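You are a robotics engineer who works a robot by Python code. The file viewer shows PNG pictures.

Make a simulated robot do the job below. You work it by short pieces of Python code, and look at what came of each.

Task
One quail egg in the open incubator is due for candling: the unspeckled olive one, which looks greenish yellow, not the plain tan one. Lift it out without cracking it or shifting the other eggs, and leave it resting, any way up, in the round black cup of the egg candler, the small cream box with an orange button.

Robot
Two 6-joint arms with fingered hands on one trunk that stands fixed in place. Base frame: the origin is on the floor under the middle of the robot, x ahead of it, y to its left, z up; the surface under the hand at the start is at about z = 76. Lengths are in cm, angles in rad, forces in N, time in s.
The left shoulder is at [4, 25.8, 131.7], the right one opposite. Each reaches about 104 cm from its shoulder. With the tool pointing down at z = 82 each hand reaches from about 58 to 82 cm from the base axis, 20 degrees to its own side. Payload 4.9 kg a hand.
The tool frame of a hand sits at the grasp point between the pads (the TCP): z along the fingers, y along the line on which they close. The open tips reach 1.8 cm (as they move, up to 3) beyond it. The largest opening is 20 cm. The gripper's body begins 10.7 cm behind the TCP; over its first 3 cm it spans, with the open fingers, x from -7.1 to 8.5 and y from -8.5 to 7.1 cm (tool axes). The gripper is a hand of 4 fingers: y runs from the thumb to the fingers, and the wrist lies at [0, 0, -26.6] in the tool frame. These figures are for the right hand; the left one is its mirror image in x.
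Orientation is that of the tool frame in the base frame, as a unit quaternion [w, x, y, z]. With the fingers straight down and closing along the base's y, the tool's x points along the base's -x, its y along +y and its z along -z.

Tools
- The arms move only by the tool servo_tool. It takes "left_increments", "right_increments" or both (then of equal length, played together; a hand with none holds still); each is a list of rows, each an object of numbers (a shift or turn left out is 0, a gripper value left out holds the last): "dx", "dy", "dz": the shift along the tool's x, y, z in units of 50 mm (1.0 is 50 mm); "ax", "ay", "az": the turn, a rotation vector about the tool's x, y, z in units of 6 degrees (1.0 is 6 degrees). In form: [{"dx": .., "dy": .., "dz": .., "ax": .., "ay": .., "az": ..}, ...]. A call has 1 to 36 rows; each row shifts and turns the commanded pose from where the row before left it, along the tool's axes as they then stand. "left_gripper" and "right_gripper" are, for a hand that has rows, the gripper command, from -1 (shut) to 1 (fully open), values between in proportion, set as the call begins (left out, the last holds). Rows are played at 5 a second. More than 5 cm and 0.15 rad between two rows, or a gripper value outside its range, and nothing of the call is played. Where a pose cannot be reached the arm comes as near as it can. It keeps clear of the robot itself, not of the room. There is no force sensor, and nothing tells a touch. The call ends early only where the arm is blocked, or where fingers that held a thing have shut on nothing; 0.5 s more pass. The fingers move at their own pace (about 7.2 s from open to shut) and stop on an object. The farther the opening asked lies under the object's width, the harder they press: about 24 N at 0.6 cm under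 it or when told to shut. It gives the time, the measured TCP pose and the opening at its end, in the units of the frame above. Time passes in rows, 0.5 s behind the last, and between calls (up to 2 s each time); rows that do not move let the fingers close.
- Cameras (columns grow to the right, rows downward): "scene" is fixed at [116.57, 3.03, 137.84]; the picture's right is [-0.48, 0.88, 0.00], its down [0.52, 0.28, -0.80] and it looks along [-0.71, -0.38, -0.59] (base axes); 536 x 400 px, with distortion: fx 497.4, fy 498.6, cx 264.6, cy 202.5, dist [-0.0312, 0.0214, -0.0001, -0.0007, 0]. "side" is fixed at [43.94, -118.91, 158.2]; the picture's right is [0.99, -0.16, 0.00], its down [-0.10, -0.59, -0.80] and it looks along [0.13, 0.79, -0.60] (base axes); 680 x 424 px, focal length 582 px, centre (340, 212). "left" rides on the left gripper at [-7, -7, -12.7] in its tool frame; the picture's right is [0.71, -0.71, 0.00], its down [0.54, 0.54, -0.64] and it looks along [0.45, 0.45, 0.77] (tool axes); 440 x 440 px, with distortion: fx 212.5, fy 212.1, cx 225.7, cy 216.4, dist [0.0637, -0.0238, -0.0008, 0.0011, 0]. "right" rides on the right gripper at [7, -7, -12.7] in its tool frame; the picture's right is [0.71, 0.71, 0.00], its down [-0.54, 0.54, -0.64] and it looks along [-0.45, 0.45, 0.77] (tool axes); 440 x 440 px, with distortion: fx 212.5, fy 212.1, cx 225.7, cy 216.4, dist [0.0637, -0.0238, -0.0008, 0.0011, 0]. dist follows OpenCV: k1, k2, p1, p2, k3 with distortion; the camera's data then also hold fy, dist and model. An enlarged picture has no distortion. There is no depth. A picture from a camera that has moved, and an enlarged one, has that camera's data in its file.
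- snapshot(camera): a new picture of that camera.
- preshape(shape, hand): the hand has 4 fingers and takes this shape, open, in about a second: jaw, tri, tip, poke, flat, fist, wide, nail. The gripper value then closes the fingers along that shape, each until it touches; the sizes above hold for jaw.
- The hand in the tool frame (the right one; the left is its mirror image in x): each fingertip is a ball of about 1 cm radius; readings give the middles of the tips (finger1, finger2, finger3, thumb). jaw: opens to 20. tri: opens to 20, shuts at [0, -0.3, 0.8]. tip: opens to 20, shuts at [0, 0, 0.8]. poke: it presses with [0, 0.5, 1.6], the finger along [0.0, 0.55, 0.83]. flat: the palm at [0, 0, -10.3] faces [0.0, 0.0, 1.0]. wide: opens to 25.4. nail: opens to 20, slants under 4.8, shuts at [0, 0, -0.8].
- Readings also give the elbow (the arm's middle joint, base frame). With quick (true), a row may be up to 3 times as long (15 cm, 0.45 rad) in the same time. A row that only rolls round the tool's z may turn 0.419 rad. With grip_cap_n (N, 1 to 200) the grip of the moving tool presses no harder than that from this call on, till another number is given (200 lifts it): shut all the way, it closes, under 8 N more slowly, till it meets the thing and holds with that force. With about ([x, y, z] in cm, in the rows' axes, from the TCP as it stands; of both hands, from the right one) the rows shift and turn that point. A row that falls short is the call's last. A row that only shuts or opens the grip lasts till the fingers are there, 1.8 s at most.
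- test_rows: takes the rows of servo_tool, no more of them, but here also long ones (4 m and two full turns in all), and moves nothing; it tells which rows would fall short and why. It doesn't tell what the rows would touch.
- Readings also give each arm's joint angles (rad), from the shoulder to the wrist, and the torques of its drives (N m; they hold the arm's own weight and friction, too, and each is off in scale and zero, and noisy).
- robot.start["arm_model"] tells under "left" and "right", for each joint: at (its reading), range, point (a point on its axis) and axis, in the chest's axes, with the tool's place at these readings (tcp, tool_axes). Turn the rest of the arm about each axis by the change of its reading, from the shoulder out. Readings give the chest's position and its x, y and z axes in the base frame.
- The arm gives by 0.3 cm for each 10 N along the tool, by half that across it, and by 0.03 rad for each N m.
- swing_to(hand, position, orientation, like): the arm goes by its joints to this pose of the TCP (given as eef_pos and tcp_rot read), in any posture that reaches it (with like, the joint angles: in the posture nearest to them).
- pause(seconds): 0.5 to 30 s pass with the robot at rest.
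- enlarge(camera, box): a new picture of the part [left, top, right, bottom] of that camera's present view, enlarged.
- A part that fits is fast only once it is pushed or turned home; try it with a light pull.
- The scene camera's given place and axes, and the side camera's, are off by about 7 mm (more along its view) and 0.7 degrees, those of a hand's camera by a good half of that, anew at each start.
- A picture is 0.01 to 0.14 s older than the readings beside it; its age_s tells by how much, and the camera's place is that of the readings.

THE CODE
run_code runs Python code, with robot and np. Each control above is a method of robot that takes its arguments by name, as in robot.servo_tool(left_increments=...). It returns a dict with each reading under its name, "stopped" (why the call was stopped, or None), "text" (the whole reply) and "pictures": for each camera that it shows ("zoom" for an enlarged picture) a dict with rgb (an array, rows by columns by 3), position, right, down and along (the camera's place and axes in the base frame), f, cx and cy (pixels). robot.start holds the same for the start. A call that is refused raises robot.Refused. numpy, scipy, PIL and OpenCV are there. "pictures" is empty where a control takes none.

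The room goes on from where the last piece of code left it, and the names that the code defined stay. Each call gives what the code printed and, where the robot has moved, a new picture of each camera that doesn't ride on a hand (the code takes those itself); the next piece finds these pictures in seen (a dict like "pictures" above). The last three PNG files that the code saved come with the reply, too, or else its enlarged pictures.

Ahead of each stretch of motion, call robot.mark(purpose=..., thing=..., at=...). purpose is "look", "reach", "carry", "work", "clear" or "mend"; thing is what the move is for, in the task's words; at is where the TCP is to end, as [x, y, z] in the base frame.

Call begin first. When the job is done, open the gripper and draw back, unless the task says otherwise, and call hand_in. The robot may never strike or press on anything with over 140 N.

Request:
begin()

```text
The code runs in /workdir/runs/start0.
time: 0.0
left_eef_pos: [73.64, -2.23, 104.97]
left_tcp_rot: [0.0, 0.253, 0.968, 0.001]
left_finger_gap: 19.95
left_shape: jaw
left_fingertips: [[-11.0, 0.01, 0.88], [0.01, 11.03, 0.84], [10.99, -0.06, 0.85], [0.0, -10.95, 0.79]]
left_joint angles: [1.204, -0.408, 0.0, 0.654, 0.764, -2.407, 2.311]
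left_joint torques: [35.0, -6.06, 0.69, 11.72, 0.04, 0.02, -0.02]
left_elbow: [37.27, 10.99, 122.44]
right_eef_pos: [45.56, -51.71, 105.04]
right_tcp_rot: [0.0, 0.253, 0.967, 0.0]
right_finger_gap: 19.97
right_shape: jaw
right_fingertips: [[10.92, 0.06, 0.8], [0.02, 10.92, 0.76], [-10.92, -0.05, 0.76], [-0.01, -10.97, 0.82]]
right_joint angles: [0.005, 1.559, 0.0, 1.941, -2.203, 1.925, 1.831]
right_joint torques: [13.58, 28.88, 0.12, -1.32, -0.34, -0.11, 0.49]
right_elbow: [7.28, -63.26, 131.23]
chest position: [0.07, 0.03, 131.62]
chest axes: [[1.0, 0.0, 0.0], [0.0, 1.0, 0.0], [0.0, 0.0, 1.0]]
at 0 s; pictures: scene, side
```

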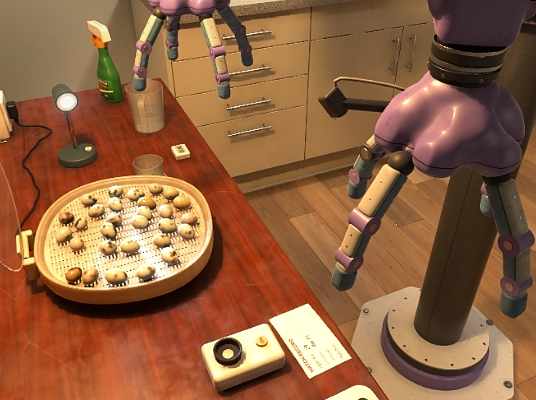

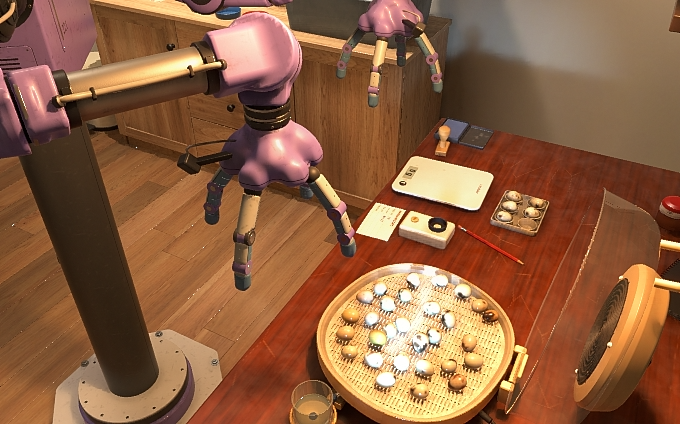

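```python
from PIL import Image
import json
print(robot.start.keys())
print(robot.start['arm_model'])
for k,p in robot.start['pictures'].items():
    print(k,{a:b for a,b in p.items() if a!='rgb'})
z1=robot.enlarge(camera='scene',box=[25,160,225,310])
z2=robot.enlarge(camera='side',box=[310,255,530,424])
print(z1['text'])
for z in (z1,z2):
    p=z['pictures']['zoom'];print(p['rgb'].shape,{a:b for a,b in p.items() if a!='rgb'})
```

```text
dict_keys(['stopped', 'text', 'time', 'left_eef_pos', 'left_tcp_rot', 'left_finger_gap', 'left_shape', 'left_fingertips', 'left_joint angles', 'left_joint torques', 'left_elbow', 'right_eef_pos', 'right_tcp_rot', 'right_finger_gap', 'right_shape', 'right_fingertips', 'right_joint angles', 'right_joint torques', 'right_elbow', 'chest position', 'chest axes', 'pictures', 'arm_model'])
{'left': {'at': [1.20375, -0.40753, 0.0, 0.65363, 0.7648, -2.40646, 2.31116], 'range': [[-1.15192, 2.96706], [-0.40143, 2.56563], [0.0, 0.0], [0.03491, 2.51327], [-2.86234, 2.86234], [-2.86234, 2.86234], [-3.00197, 3.00197]], 'point': [[4.0, 18.17, 0.0], [4.0, 25.81, 0.0], [13.59, 21.37, -3.69], [37.15, 11.02, -9.23], [49.37, 6.22, -8.42], [73.67, -2.29, -0.14], [73.67, -2.29, -5.64]], 'axis': [[0.0, -1.0, 0.0], [0.3588, 0.0, 0.9334], [0.0, 0.0, 0.0], [-0.37, -0.9181, 0.1422], [-0.8985, 0.3146, -0.3061], [-0.8222, -0.2718, 0.5001], [-0.0001, 0.0, 1.0]], 'slides': [False, False, False, False, False, False, False], 'tcp': [73.68, -2.29, -26.71], 'tool_axes': [[-0.8721, 0.4893, -0.0001], [0.4893, 0.8721, 0.0001], [0.0001, 0.0, -1.0]]}, 'right': {'at': [0.00454, 1.55806, 0.0, 1.9415, -2.2033, 1.92423, 1.83102], 'range': [[-1.15192, 2.96706], [-0.40143, 2.56563], [0.0, 0.0], [0.03491, 2.51327], [-2.86234, 2.86234], [-2.86234, 2.86234], [-3.00197, 3.00197]], 'point':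 [[4.0, -18.17, 0.0], [4.0, -25.81, 0.0], [4.0, -37.01, -0.14], [7.28, -63.12, -0.46], [20.33, -61.57, -0.38], [45.55, -51.77, -0.14], [45.54, -51.77, -5.64]], 'axis': [[0.0, -1.0, 0.0], [-1.0, 0.0, -0.0045], [0.0, 0.0, 0.0], [-0.0045, -0.0128, 0.9999], [0.932, 0.3622, 0.0089], [0.2155, 0.8386, -0.5003], [-0.0006, 0.0, -1.0]], 'slides': [False, False, False, False, False, False, False], 'tcp': [45.53, -51.77, -26.72], 'tool_axes': [[-0.8718, 0.4899, 0.0005], [0.4899, 0.8718, -0.0003], [-0.0006, 0.0, -1.0]]}}
scene {'position': array([116.57,   3.03, 137.84]), 'right': array([-0.4765,  0.8792,  0.    ]), 'down': array([ 0.5224,  0.2831, -0.8043]), 'along': array([-0.7071, -0.3832, -0.5942]), 'f': 497.4, 'cx': 264.6, 'cy': 202.5, 'fy': 498.6, 'dist': array([-0.0312,  0.0214, -0.0001, -0.0007,  0.    ]), 'model': 'radial', 'age_s': 0.102}
right {'position': array([ 35.96, -54.53, 117.78]), 'right': array([-0.2705,  0.9628, -0.001 ]), 'down': array([0.7367, 0.2077, 0.6435]), 'along': array([ 0.6197,  0.1733, -0.7655]), 'f': 212.5, 'cx': 225.7, 'cy': 216.4, 'fy': 212.1, 'dist': array([ 0.0637, -0.0238, -0.0008,  0.0011,  0.    ]), 'model': 'radial', 'age_s': 0.115}
left {'position': array([ 76.38, -11.74, 117.58]), 'right': array([-9.628e-01, -2.704e-01, -9.000e-04]), 'down': array([-0.2076,  0.7373,  0.6428]), 'along': array([-0.1732,  0.6191, -0.766 ]), 'f': 212.5, 'cx': 225.7, 'cy': 216.4, 'fy': 212.1, 'dist': array([ 0.0637, -0.0238, -0.0008,  0.0011,  0.    ]), 'model': 'radial', 'age_s': 0.101}
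side {'position': array([  43.94, -118.91,  158.2 ]), 'right': array([ 0.9866, -0.1634,  0.    ]), 'down': array([-0.0974, -0.588 , -0.803 ]), 'along': array([ 0.1312,  0.7922, -0.596 ]), 'f': 582.5, 'cx': 340.0, 'cy': 212.0, 'age_s': 0.104}
2.63 times; it has an f, cx and cy of its own
(396, 536, 3) {'position': array([116.57,   3.03, 137.84]), 'right': array([-0.4765,  0.8792,  0.    ]), 'down': array([ 0.5224,  0.2831, -0.8043]), 'along': array([-0.7071, -0.3832, -0.5942]), 'f': 1306.3, 'cx': 636.5, 'cy': 111.9, 'age_s': 0.102}
(424, 680, 3) {'position': array([  43.94, -118.91,  158.2 ]), 'right': array([ 0.9866, -0.1634,  0.    ]), 'down': array([-0.0974, -0.588 , -0.803 ]), 'along': array([ 0.1312,  0.7922, -0.596 ]), 'f': 1461.3, 'cx': 139.3, 'cy': -107.9, 'age_s': 0.104}
at 0 s; pictures: 002_zoom.png, 003_zoom.png
```

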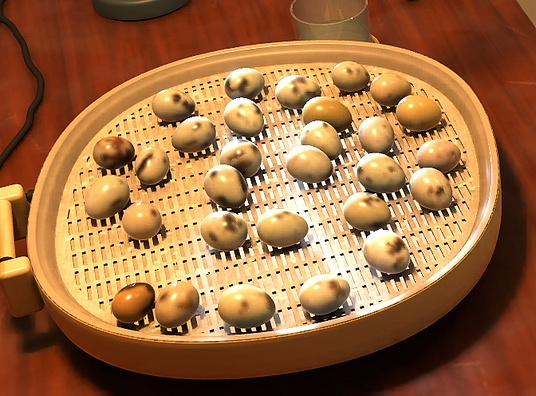

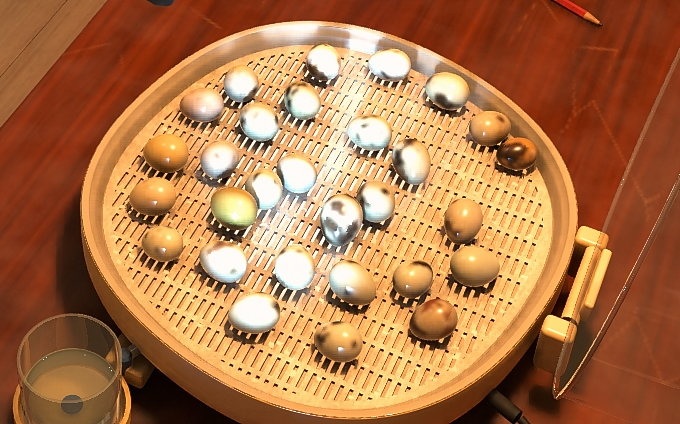

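```python
def save(p,name,scale=1):
    im=Image.fromarray(np.asarray(p['rgb']).astype(np.uint8))
    if scale!=1: im=im.resize((int(im.width*scale),int(im.height*scale)),Image.LANCZOS)
    im.save(name)
za=robot.enlarge(camera='scene',box=[115,175,205,242])['pictures']['zoom']
zb=robot.enlarge(camera='side',box=[330,300,443,371])['pictures']['zoom']
save(za,'a.png',2);save(zb,'b.png',1.6)
save(robot.start['pictures']['right'],'c.png',2)
```

```text
at 0 s; pictures: a.png, b.png, c.png
```

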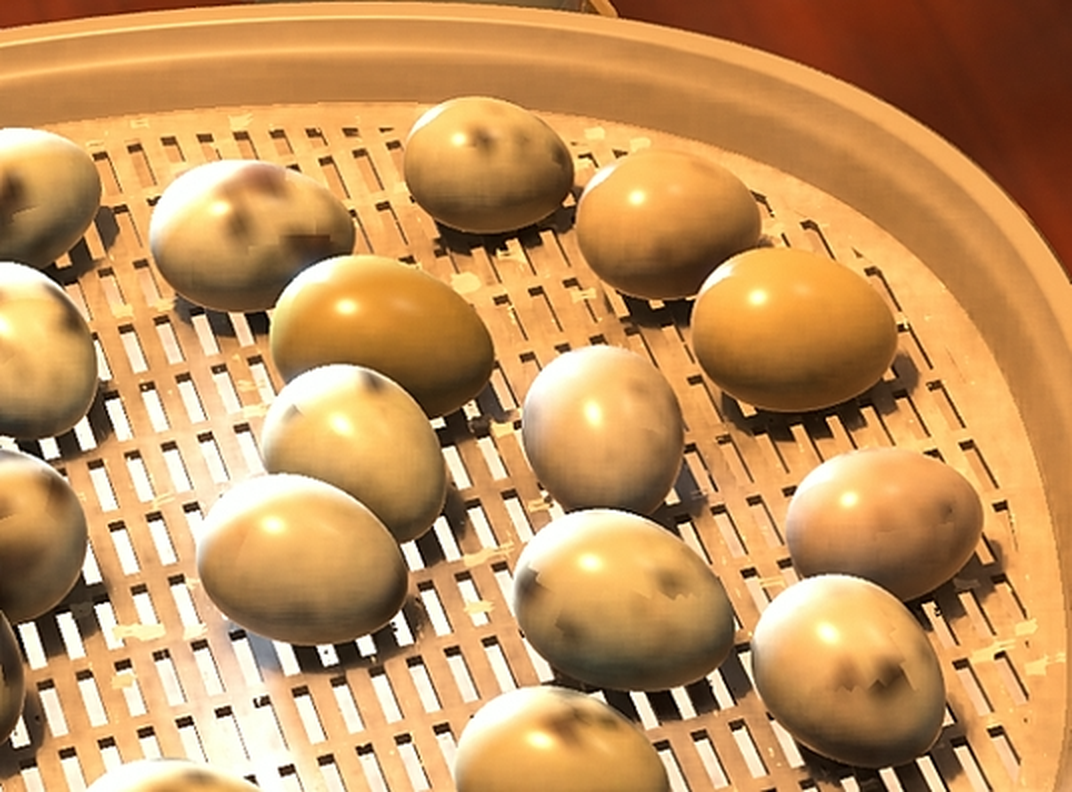

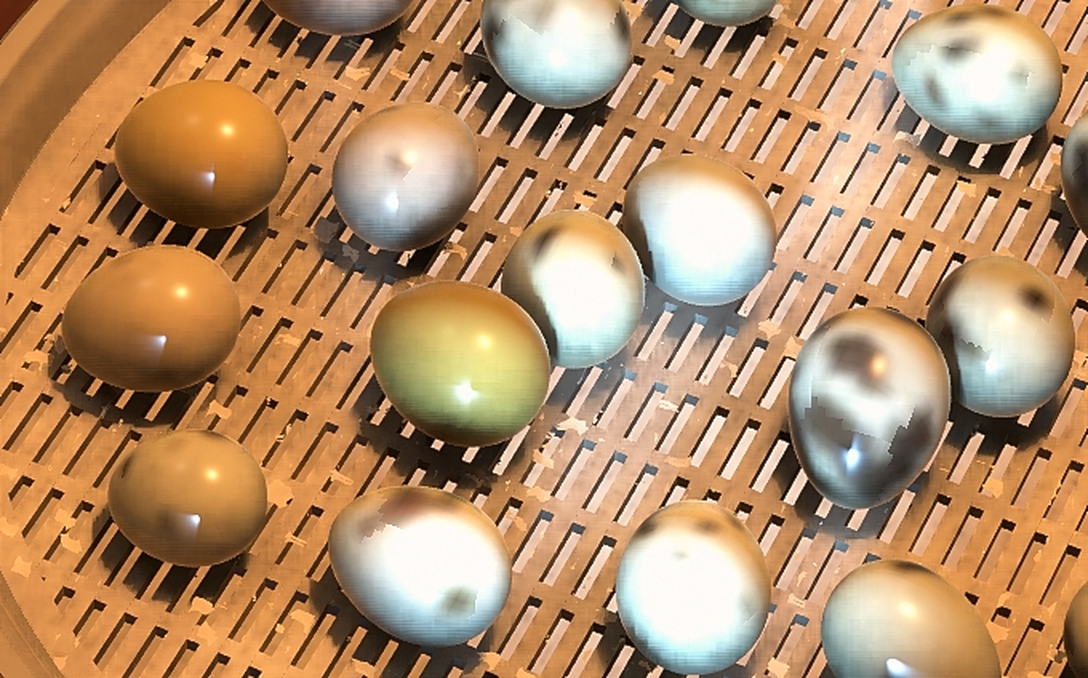

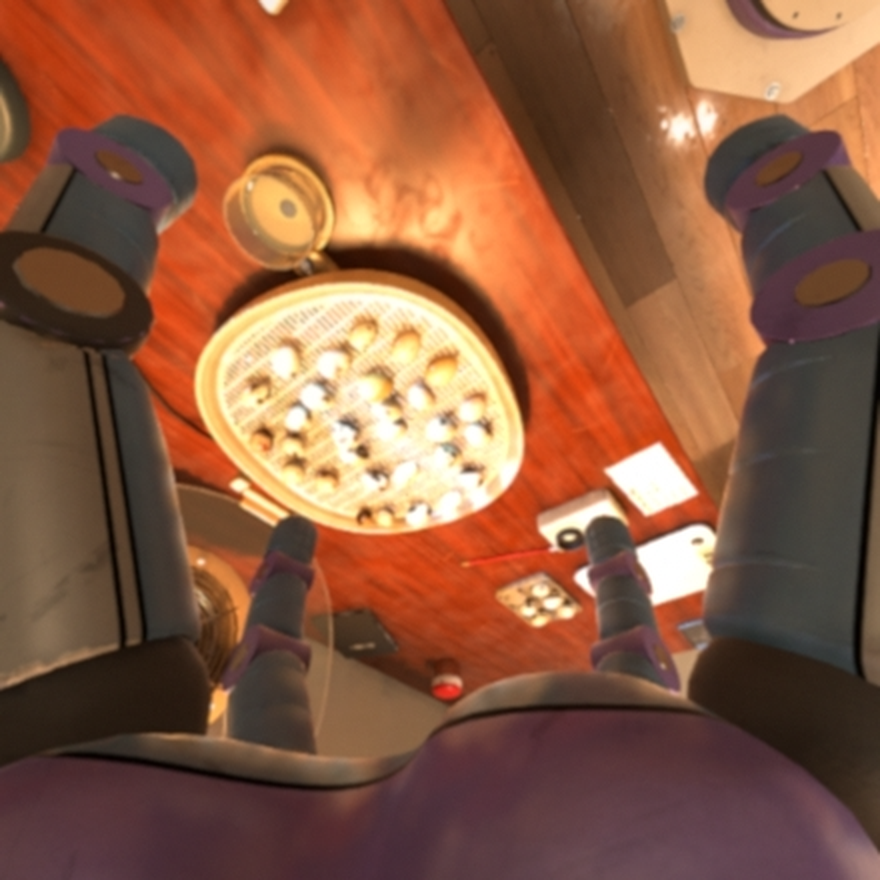

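```python
zc=robot.enlarge(camera='right',box=[150,150,250,250])['pictures']['zoom']
save(zc,'a.png',2)
save(robot.start['pictures']['left'],'b.png',2)
zd=robot.enlarge(camera='scene',box=[190,310,300,392])['pictures']['zoom']
ze=robot.enlarge(camera='side',box=[370,195,483,266])['pictures']['zoom']
A=Image.fromarray(zd['rgb']);B=Image.fromarray(ze['rgb'])
C=Image.new('RGB',(A.width+B.width,max(A.height,B.height)));C.paste(A,(0,0));C.paste(B,(A.width,0));C.save('c.png')
print(A.size,B.size)
```

```text
(536, 396) (680, 424)
at 0 s; pictures: a.png, b.png, c.png
```

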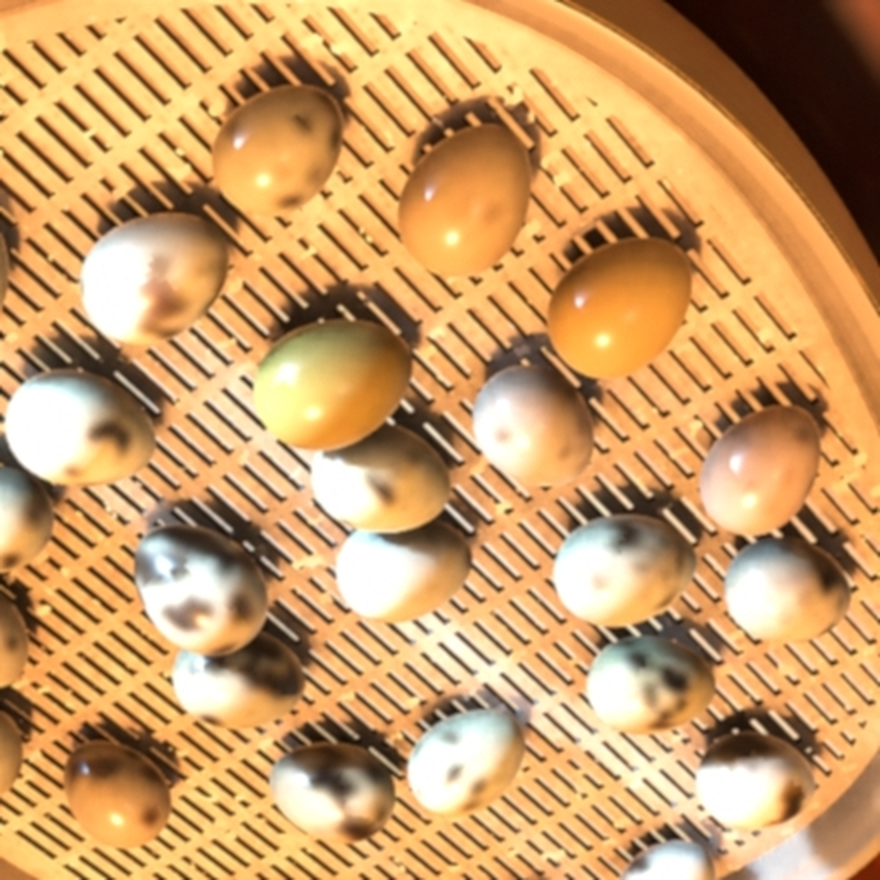

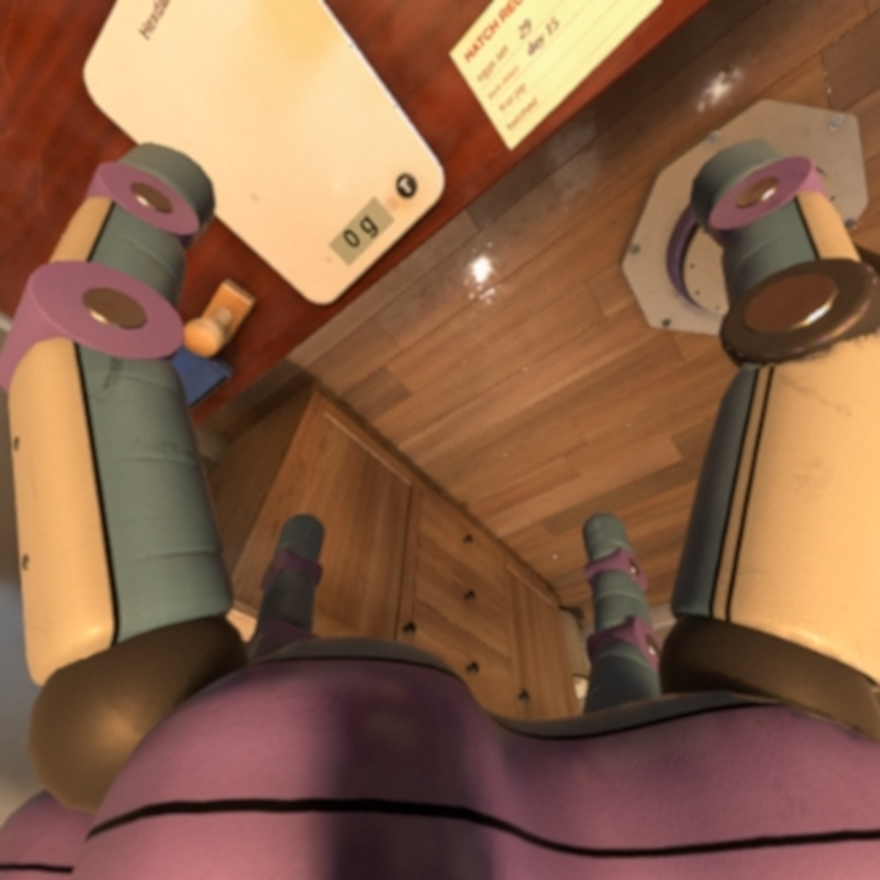

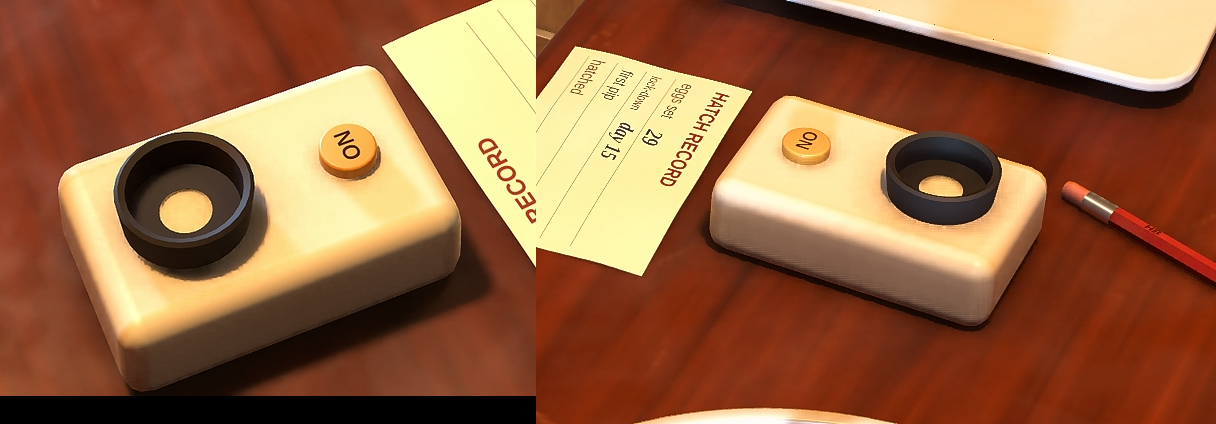

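```python
from scipy.spatial.transform import Rotation as Rot
from scipy.optimize import least_squares
import cv2
def camR(p):
    M=np.array([p['right'],p['down'],p['along']],float).T
    u,s,vt=np.linalg.svd(M);return u@vt
def nrm(p,u,v):
    if 'dist' in p and p['dist'] is not None:
        K=np.array([[p['f'],0,p['cx']],[0,p.get('fy',p['f']),p['cy']],[0,0,1]])
        return cv2.undistortPoints(np.array([[[u,v]]],float),K,np.array(p['dist']))[0,0]
    return np.array([(u-p['cx'])/p['f'],(v-p['cy'])/p.get('fy',p['f'])])
def ray(p,u,v):
    n=nrm(p,u,v);d=camR(p)@np.array([n[0],n[1],1]);return np.array(p['position'],float),d/np.linalg.norm(d)
def tri(rs):
    A=np.zeros((3,3));b=np.zeros(3)
    for o,d in rs:
        M=np.eye(3)-np.outer(d,d);A+=M;b+=M@o
    X=np.linalg.solve(A,b)
    return X,[round(float(np.linalg.norm(np.cross(X-o,d))),2) for o,d in rs]
oa=dict(O=(383,337),N1=(354,455),N2=(302,560),P=(603,432),T=(794,330),B2=(669,225),B3=(489,165),W1=(252,236),G=(623,600),P2=(885,524),H=(848,670))
ob=dict(O=(461,363),N1=(573,289),N2=(700,230),P=(406,176),T=(202,154),B2=(152,318),B3=(188,498),W1=(420,566),W2=(693,587),D=(870,407),D2=(1001,336))
oc=dict(O=(333,385),N1=(381,478),N2=(403,568),P=(533,425),T=(620,308),B2=(465,200),B3=(278,150),W1=(154,278),G=(624,570),P2=(761,470),H=(787,590),W2=(80,428),D=(201,590),D2=(238,677))
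E={}
for k in oc:
    rs=[]
    if k in oa: rs.append(ray(za,oa[k][0]/2,oa[k][1]/2))
    if k in ob: rs.append(ray(zb,ob[k][0]/1.6,ob[k][1]/1.6))
    rs.append(ray(zc,oc[k][0]/2,oc[k][1]/2))
    E[k],r=tri(rs);print(k,E[k].round(2),r)
print('cup',tri([ray(zd,184,190),ray(ze,943-536,165)]))
print('btn',tri([ray(zd,347,146),ray(ze,806-536,141)]))
zf=robot.enlarge(camera='right',box=[255,225,330,300])['pictures']['zoom']
save(zf,'a.png',2)
zg=robot.enlarge(camera='side',box=[170,120,400,300])['pictures']['zoom']
save(zg,'b.png',2)
zh=robot.enlarge(camera='scene',box=[300,70,536,330])['pictures']['zoom']
save(zh,'c.png',2)
```

```text
O [ 60.92 -54.13  81.72] [1.35, 0.35, 1.29]
N1 [ 63.39 -52.64  81.55] [1.29, 0.31, 1.26]
N2 [ 65.96 -51.62  81.59] [1.34, 0.33, 1.26]
P [ 61.03 -49.47  81.49] [1.19, 0.33, 1.24]
T [ 57.42 -48.33  81.48] [1.14, 0.33, 1.21]
B2 [ 55.78 -52.13  81.4 ] [1.2, 0.41, 1.3]
B3 [ 55.67 -56.14  81.31] [1.32, 0.39, 1.35]
W1 [ 59.31 -58.3   81.47] [1.42, 0.37, 1.39]
G [ 64.37 -46.5   81.52] [1.17, 1.17]
P2 [ 60.77 -44.13  81.25] [1.08, 1.08]
H [ 64.08 -42.41  81.42] [1.06, 1.06]
W2 [ 63.57 -60.58  82.98] [0.22, 0.22]
D [ 67.57 -57.36  83.07] [0.2, 0.2]
D2 [ 70.32 -56.11  82.98] [0.21, 0.21]
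cup (array([ 81.25366984, -22.3876997 ,  80.33587549]), [0.44, 0.44])
btn (array([ 77.06574581, -19.23704245,  79.58391033]), [0.36, 0.36])
at 0 s; pictures: a.png, b.png, c.png
```

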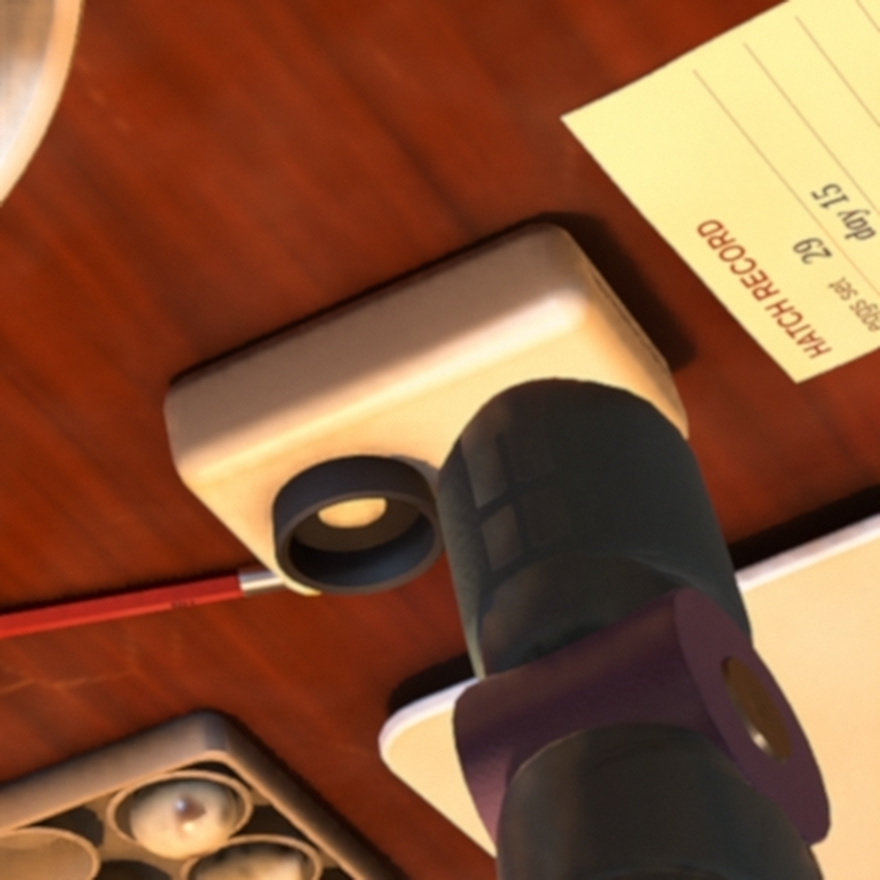

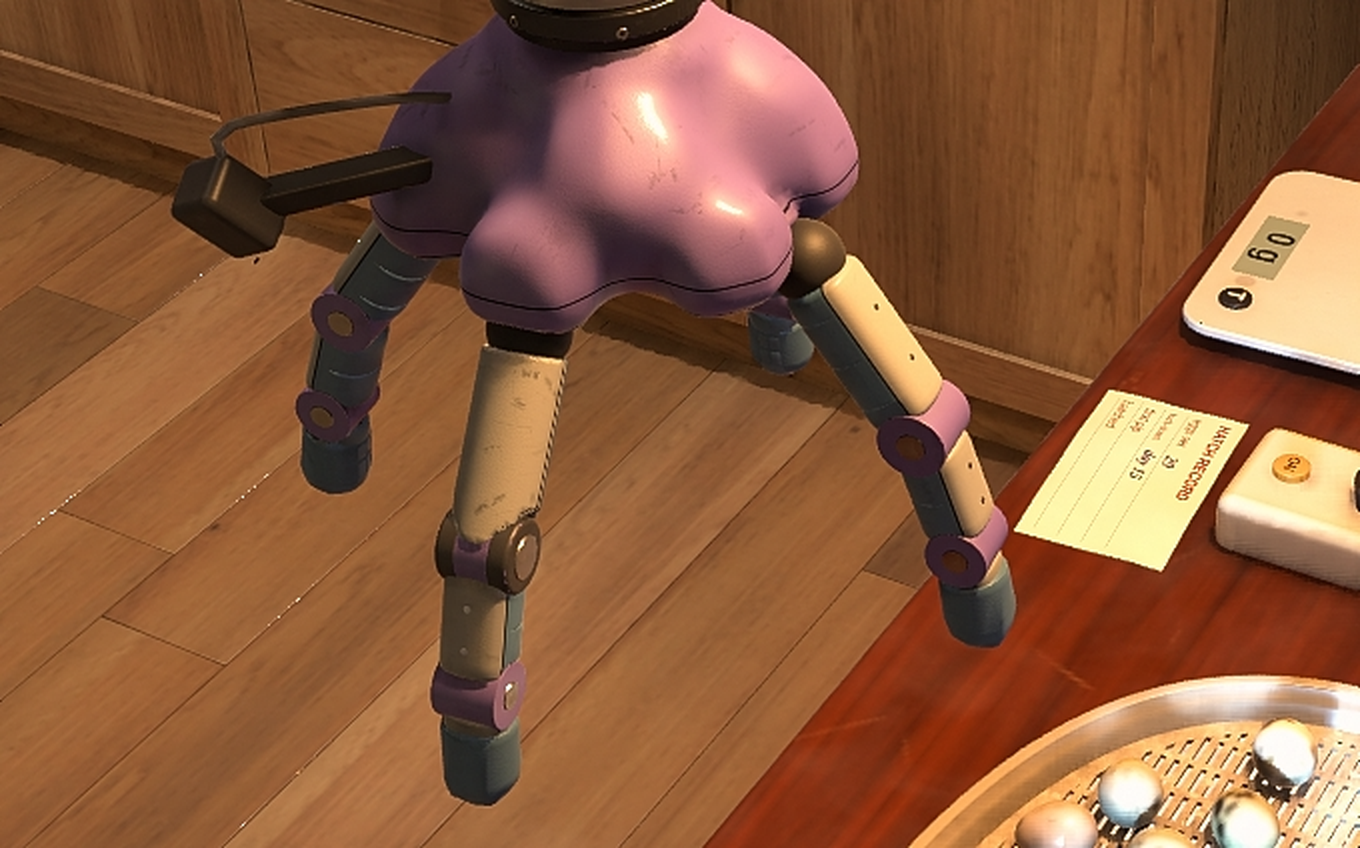

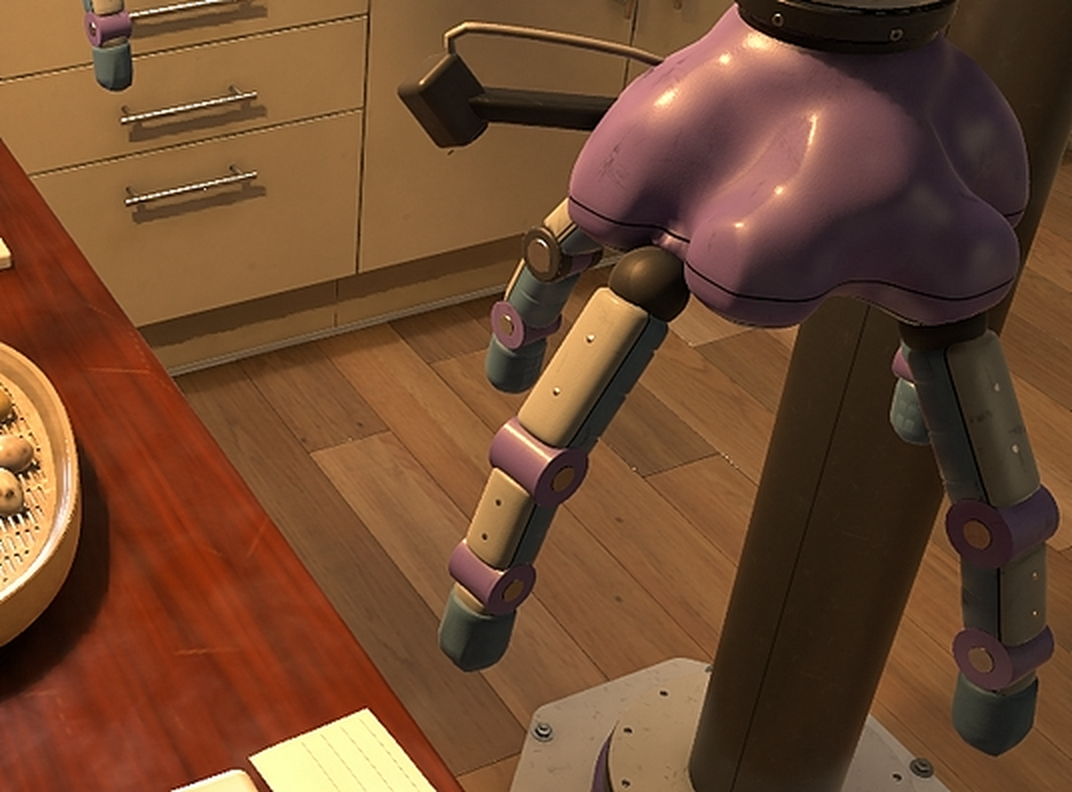

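```python
from PIL import ImageDraw
def q2R(q): return Rot.from_quat([q[1],q[2],q[3],q[0]]).as_matrix()
def proj(p,X):
    c=camR(p).T@(np.array(X,float)-p['position'])
    x,y=c[0]/c[2],c[1]/c[2]
    if p.get('dist') is not None:
        k1,k2,p1,p2,k3=p['dist'];r2=x*x+y*y;s=1+k1*r2+k2*r2*r2
        x,y=x*s+2*p1*x*y+p2*(r2+2*x*x),y*s+p1*(r2+2*y*y)+2*p2*x*y
    return np.array([p['f']*x+p['cx'],p.get('fy',p['f'])*y+p['cy']])
def tips(r,h):
    return np.array(r[h+'_eef_pos'])+np.array(r[h+'_fingertips'])@q2R(r[h+'_tcp_rot']).T
S=robot.start
tipz={}
for cam in ('scene','side'):
    p=S['pictures'][cam];H,W=p['rgb'].shape[:2]
    M=Image.new('RGB',(4*300,2*300))
    for j,h in enumerate(('right','left')):
        for i,X in enumerate(tips(S,h)):
            u,v=proj(p,X);w=W/6;hh=H/6
            l=min(max(u-w/2,0),W-w);t=min(max(v-hh/2,0),H-hh)
            z=robot.enlarge(camera=cam,box=[int(l),int(t),int(l+w),int(t+hh)])['pictures']['zoom']
            uu,vv=proj(z,X);x0,y0=int(uu)-150,int(vv)-150
            im=Image.fromarray(z['rgb']).crop((x0,y0,x0+300,y0+300))
            im=im.point(lambda a:255*(a/255)**0.7)
            d=ImageDraw.Draw(im);rr=z['f']/ (camR(z).T@(X-z['position']))[2]
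            d.ellipse([uu-x0-rr,vv-y0-rr,uu-x0+rr,vv-y0+rr],outline=(0,255,0))
            d.text((3,3),f'{h}{i} r={rr:.0f}',fill=(255,255,0))
            M.paste(im,(i*300,j*300));tipz[cam,h,i]=(z,x0-i*300,y0-j*300,X)
    M.save(cam+'_t.png')
```

```text
at 0 s; pictures: scene_t.png, side_t.png
```

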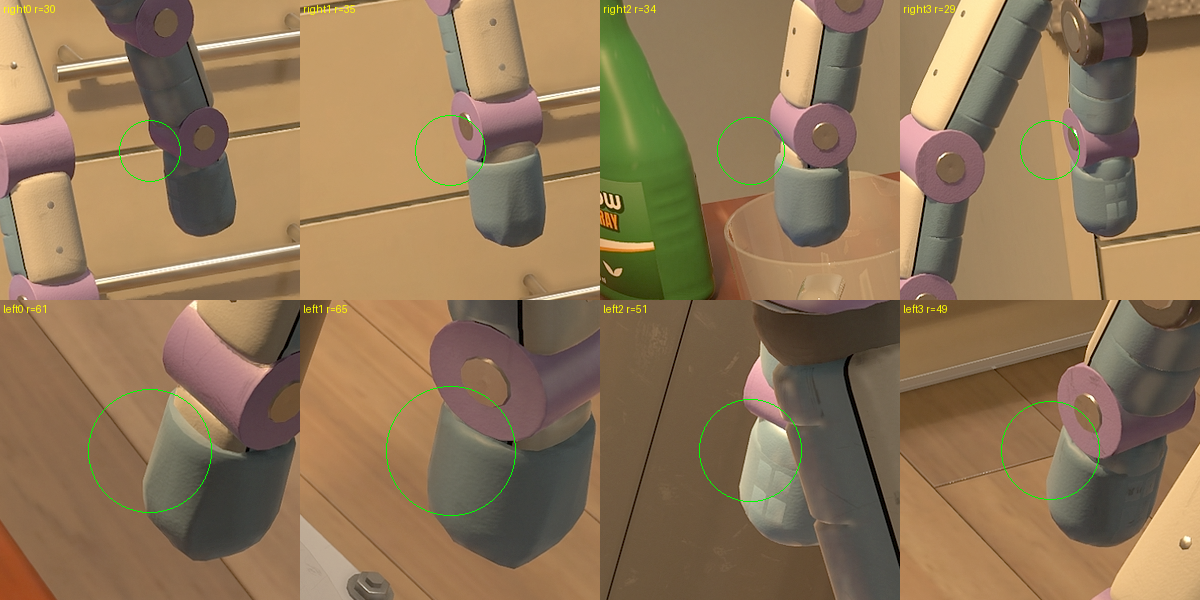

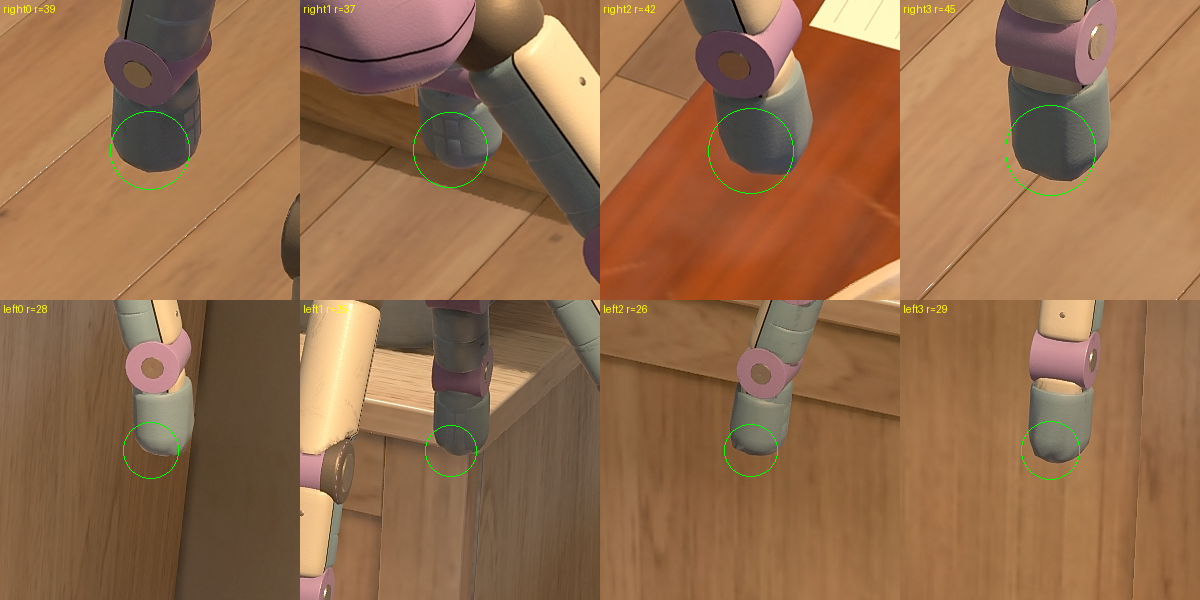

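```python
cam='right';p=S['pictures'][cam]
M=Image.new('RGB',(880,880))
for i,X in enumerate(tips(S,'right')):
    u,v=proj(p,X);w=100
    z=robot.enlarge(camera=cam,box=[int(u-50),int(v-50),int(u+50),int(v+50)])['pictures']['zoom']
    uu,vv=proj(z,X)
    im=Image.fromarray(z['rgb']).point(lambda a:255*(a/255)**0.7)
    d=ImageDraw.Draw(im)
    o=z['position'];n=(X-o)/np.linalg.norm(X-o);a=np.cross(n,[0,0,1]);a/=np.linalg.norm(a);b=np.cross(n,a)
    d.line([tuple(proj(z,X+a*np.cos(t)+b*np.sin(t))) for t in np.linspace(0,6.3,60)],fill=(0,255,0))
    d.ellipse([uu-2,vv-2,uu+2,vv+2],fill=(0,255,0))
    M.paste(im,((i%2)*440,(i//2)*440));tipz[cam,'right',i]=(z,-(i%2)*440,-(i//2)*440,X)
    print(i,uu+(i%2)*440,vv+(i//2)*440,z['f'])
M.save('a.png')
zi=robot.enlarge(camera='scene',box=[255,295,375,385])['pictures']['zoom']
zj=robot.enlarge(camera='side',box=[345,185,458,256])['pictures']['zoom']
zk=robot.enlarge(camera='right',box=[285,205,360,280])['pictures']['zoom']
C=Image.new('RGB',(1216,880));C.paste(Image.fromarray(zi['rgb']),(0,0));C.paste(Image.fromarray(zj['rgb']),(536,0));C.paste(Image.fromarray(zk['rgb']),(0,440));
zl=robot.enlarge(camera='left',box=[215,0,335,120])['pictures']['zoom'];C.paste(Image.fromarray(zl['rgb']),(536,440));C.save('b.png')
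```

```text
0 225.0224393549779 221.9066912205874 968.1
1 664.8181610092284 222.75478327174127 944.5
2 219.5338857260528 661.3151126846409 943.7
3 659.4990275175084 660.1867463432222 968.1
at 0 s; pictures: a.png, b.png
```

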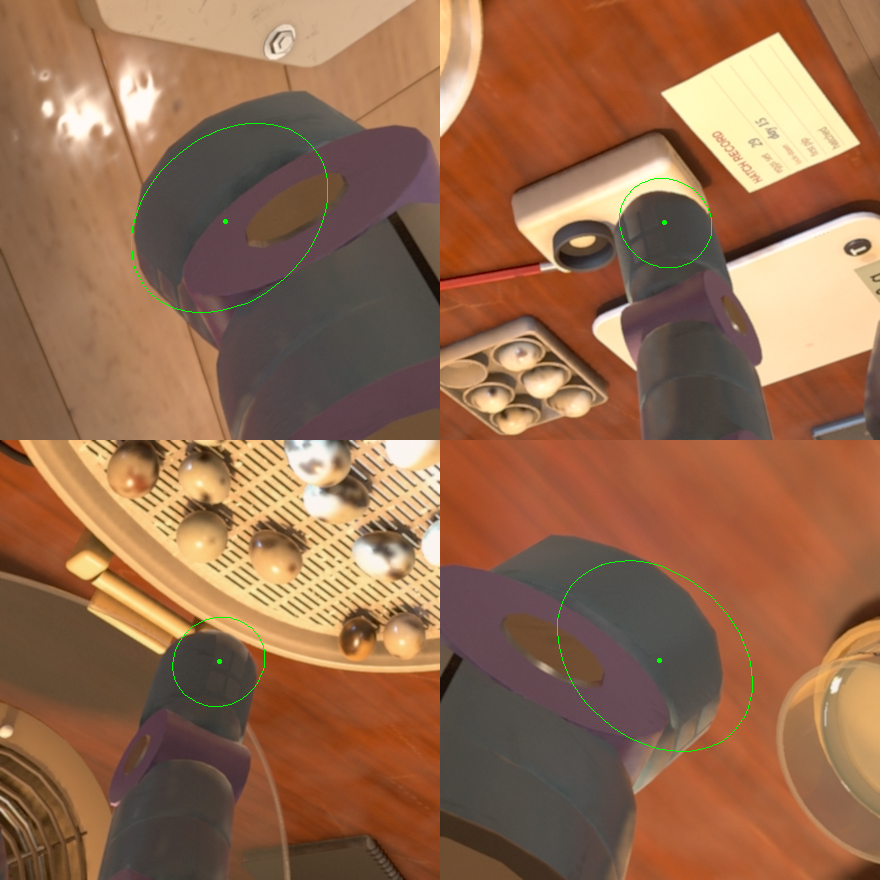

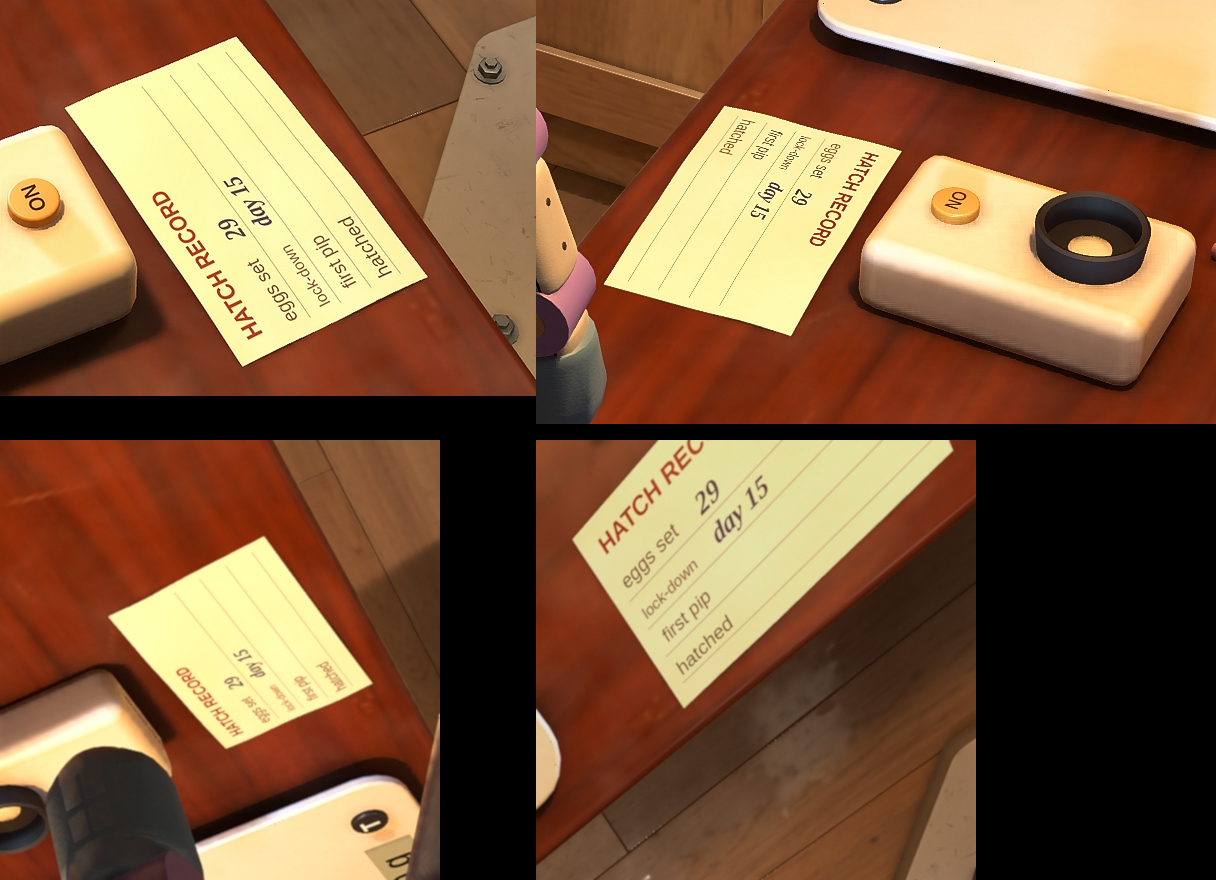

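```python
obs=[] # (cam, pic, u,v, name, sigma_px)
known={}
def add(cam,p,u,v,name,s=1.5): obs.append((cam,p,nrm(p,u,v),name,s/p['f']))
for k,(u,v) in oa.items(): add('scene',za,u/2,v/2,k)
for k,(u,v) in ob.items(): add('side',zb,u/1.6,v/1.6,k)
for k,(u,v) in oc.items(): add('right',zc,u/2,v/2,k)
pc={'c1':[(243,366),(365,151),(226,309),(36,99)],'c2':[(65,107),(255,335),(108,176),None],'c3':[(236,37),(68,284),(264,96),(417,10)],'c4':[(427,276),(188,106),(373,244),(147,269)]}
for k,l in pc.items():
    for cam,p,uv in zip(('scene','side','right','left'),(zi,zj,zk,zl),l):
        if uv: add(cam,p,*uv,k,1.2)
add('scene',zd,184,190,'cup');add('side',ze,407,165,'cup');add('right',zf,179,271,'cup')
add('scene',zd,186,212,'lens');add('side',ze,405,190,'lens',2);add('right',zf,176,254.5,'lens',2)
add('scene',zd,347,146,'btn');add('side',ze,270,141,'btn')
tp={'scene':[(203,205),(509,209),(813,212),(1106,207),(212,497),(506,497),(792,493),(1100,495)],'side':[(155,130),(461,130),(765,129),(1060,133),(164,427),(462,429),(759,428),(1060,431)]}
for cam,l in tp.items():
    for n,(u,v) in enumerate(l):
        h=('right','left')[n//4];z,x0,y0,X=tipz[cam,h,n%4]
        add(cam,z,u+x0,v+y0,f'{h}{n%4}',4);known[f'{h}{n%4}']=(X,0.08)
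for i,(u,v),s in [(1,(661,236),5),(2,(209,676),5),(0,(232,212),20),(3,(632,650),20)]:
    z,x0,y0,X=tipz['right','right',i];add('right',z,u+x0,v+y0,f'right{i}',s)
cams=['scene','side','right','left']
def corr(p,x):
    R=camR(p);return np.array(p['position'])+R@x[:3],R@Rot.from_rotvec(x[3:]).as_matrix()
def BA(verbose=True):
    names=sorted({o[3] for o in obs})
    X0=[]
    for n in names:
        if n in known: X0.append(known[n][0])
        else:
            rs=[]
            for o in obs:
                if o[3]==n:
                    d=camR(o[1])@np.r_[o[2],1];rs.append((np.array(o[1]['position']),d/np.linalg.norm(d)))
            X0.append(tri(rs)[0])
    Rs=np.array([camR(o[1]) for o in obs]);Ps=np.array([o[1]['position'] for o in obs]);N=np.array([o[2] for o in obs]);sg=np.array([o[4] for o in obs])
    ci=np.array([cams.index(o[0]) for o in obs]);pi=np.array([names.index(o[3]) for o in obs])
    def f(x):
        c=x[:24].reshape(4,6);P=x[24:].reshape(-1,3)
        dR=Rot.from_rotvec(c[:,3:]).as_matrix()
        q=np.einsum('nji,nj->ni',Rs,P[pi]-Ps)-c[ci,:3]
        q=np.einsum('nji,nj->ni',dR[ci],q)
        r=[((q[:,:2]/q[:,2:]-N)/sg[:,None]).ravel()]
        for i in range(4):
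            s=1 if i<2 else .55
            r.append(c[i]/(s*np.array([.6,.6,1.0,.012,.012,.012])))
        for n,(X,s) in known.items(): r.append((P[names.index(n)]-X)/s)
        zs=np.array([P[names.index(k)][2] for k in pc]);r.append((zs-zs.mean())/0.03)
        return np.concatenate(r)
    s=least_squares(f,np.r_[np.zeros(24),np.ravel(X0)])
    c=s.x[:24].reshape(4,6);P=dict(zip(names,s.x[24:].reshape(-1,3)))
    sd=np.sqrt(np.diag(np.linalg.inv(s.jac.T@s.jac)))[24:].reshape(-1,3)
    if verbose:
        print('cost',s.cost,len(s.fun)-len(s.x))
        for i in range(4): print(cams[i],c[i,:3].round(2),np.degrees(c[i,3:]).round(2))
        for n,d in zip(names,sd): print(n,P[n].round(2),d.round(2))
        rr=np.linalg.norm(s.fun[:2*len(obs)].reshape(-1,2),axis=1)
        print([(o[0],o[3],round(r,1)) for o,r in zip(obs,rr) if r>2])
    return dict(zip(cams,c)),P
CC,P=BA()
```

```text
cost 16.137765069165358 99
scene [-0.51 -0.4  -1.04] [ 0.6  -0.7   0.23]
side [0.03 0.11 0.22] [-0.27 -0.19  0.07]
right [ 0.17 -0.11  0.4 ] [ 0.22  0.04 -0.06]
left [ 0.11 -0.25 -0.41] [0.28 0.09 0.07]
B2 [ 55.45 -53.19  82.34] [0.09 0.08 0.09]
B3 [ 55.39 -57.13  82.23] [0.09 0.09 0.1 ]
D [ 67.43 -57.25  82.43] [0.1  0.11 0.13]
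D2 [ 70.17 -56.01  82.34] [0.11 0.11 0.14]
G [ 64.05 -47.49  82.41] [0.1  0.09 0.1 ]
H [ 63.68 -43.49  82.3 ] [0.1  0.09 0.09]
N1 [ 62.99 -53.67  82.31] [0.09 0.09 0.1 ]
N2 [ 65.54 -52.65  82.29] [0.09 0.09 0.1 ]
O [ 60.56 -55.16  82.53] [0.09 0.09 0.1 ]
P [ 60.6  -50.56  82.3 ] [0.09 0.08 0.09]
P2 [ 60.41 -45.18  82.25] [0.1  0.09 0.09]
T [ 57.   -49.46  82.38] [0.09 0.08 0.09]
W1 [ 59.02 -59.26  82.3 ] [0.09 0.09 0.1 ]
W2 [ 63.45 -60.48  82.34] [0.1  0.1  0.13]
btn [ 76.5  -20.88  79.73] [0.1  0.08 0.1 ]
c1 [ 76.71 -12.91  76.17] [0.1  0.08 0.1 ]
c2 [ 69.86 -23.31  76.18] [0.1  0.08 0.09]
c3 [ 63.64 -19.2   76.17] [0.1  0.08 0.09]
c4 [70.48 -8.8  76.18] [0.1  0.08 0.1 ]
cup [ 80.72 -24.07  80.47] [0.1  0.08 0.1 ]
left0 [ 83.26  -7.59 104.09] [0.07 0.06 0.07]
left1 [ 79.05   7.45 104.13] [0.07 0.06 0.07]
left2 [ 64.01   3.05 104.14] [0.07 0.06 0.07]
left3 [ 68.26 -11.83 104.18] [0.07 0.06 0.06]
lens [ 80.72 -24.07  79.41] [0.1  0.08 0.11]
right0 [ 36.02 -46.29 104.25] [0.06 0.07 0.07]
right1 [ 50.9  -42.17 104.26] [0.06 0.06 0.06]
right2 [ 55.1  -57.07 104.28] [0.06 0.06 0.06]
right3 [ 40.19 -61.29 104.22] [0.06 0.07 0.07]
[]
at 0 s; pictures: none, as the robot has not moved
```

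```python
def fix(p,cam):
    o,R=corr(p,CC[cam]);q=dict(p);q['position']=o;q['right'],q['down'],q['along']=R.T;return q
zm=robot.enlarge(camera='right',box=[150,160,224,234])['pictures']['zoom']
views=[fix(za,'scene'),fix(zb,'side'),fix(zm,'right')]
crops=[]
for v,n in zip(views,'abc'):
    u0,v0=proj(v,(P['O']+P['N1'])/2);x0,y0=int(u0)-110,int(v0)-110
    im=Image.fromarray(v['rgb']).crop((x0,y0,x0+220,y0+220)).resize((880,880),Image.BICUBIC)
    im.save(n+'.png');crops.append((x0,y0))
print(crops)
```

```text
[(74, 88), (213, 92), (130, 122)]
at 0 s; pictures: a.png, b.png, c.png
```

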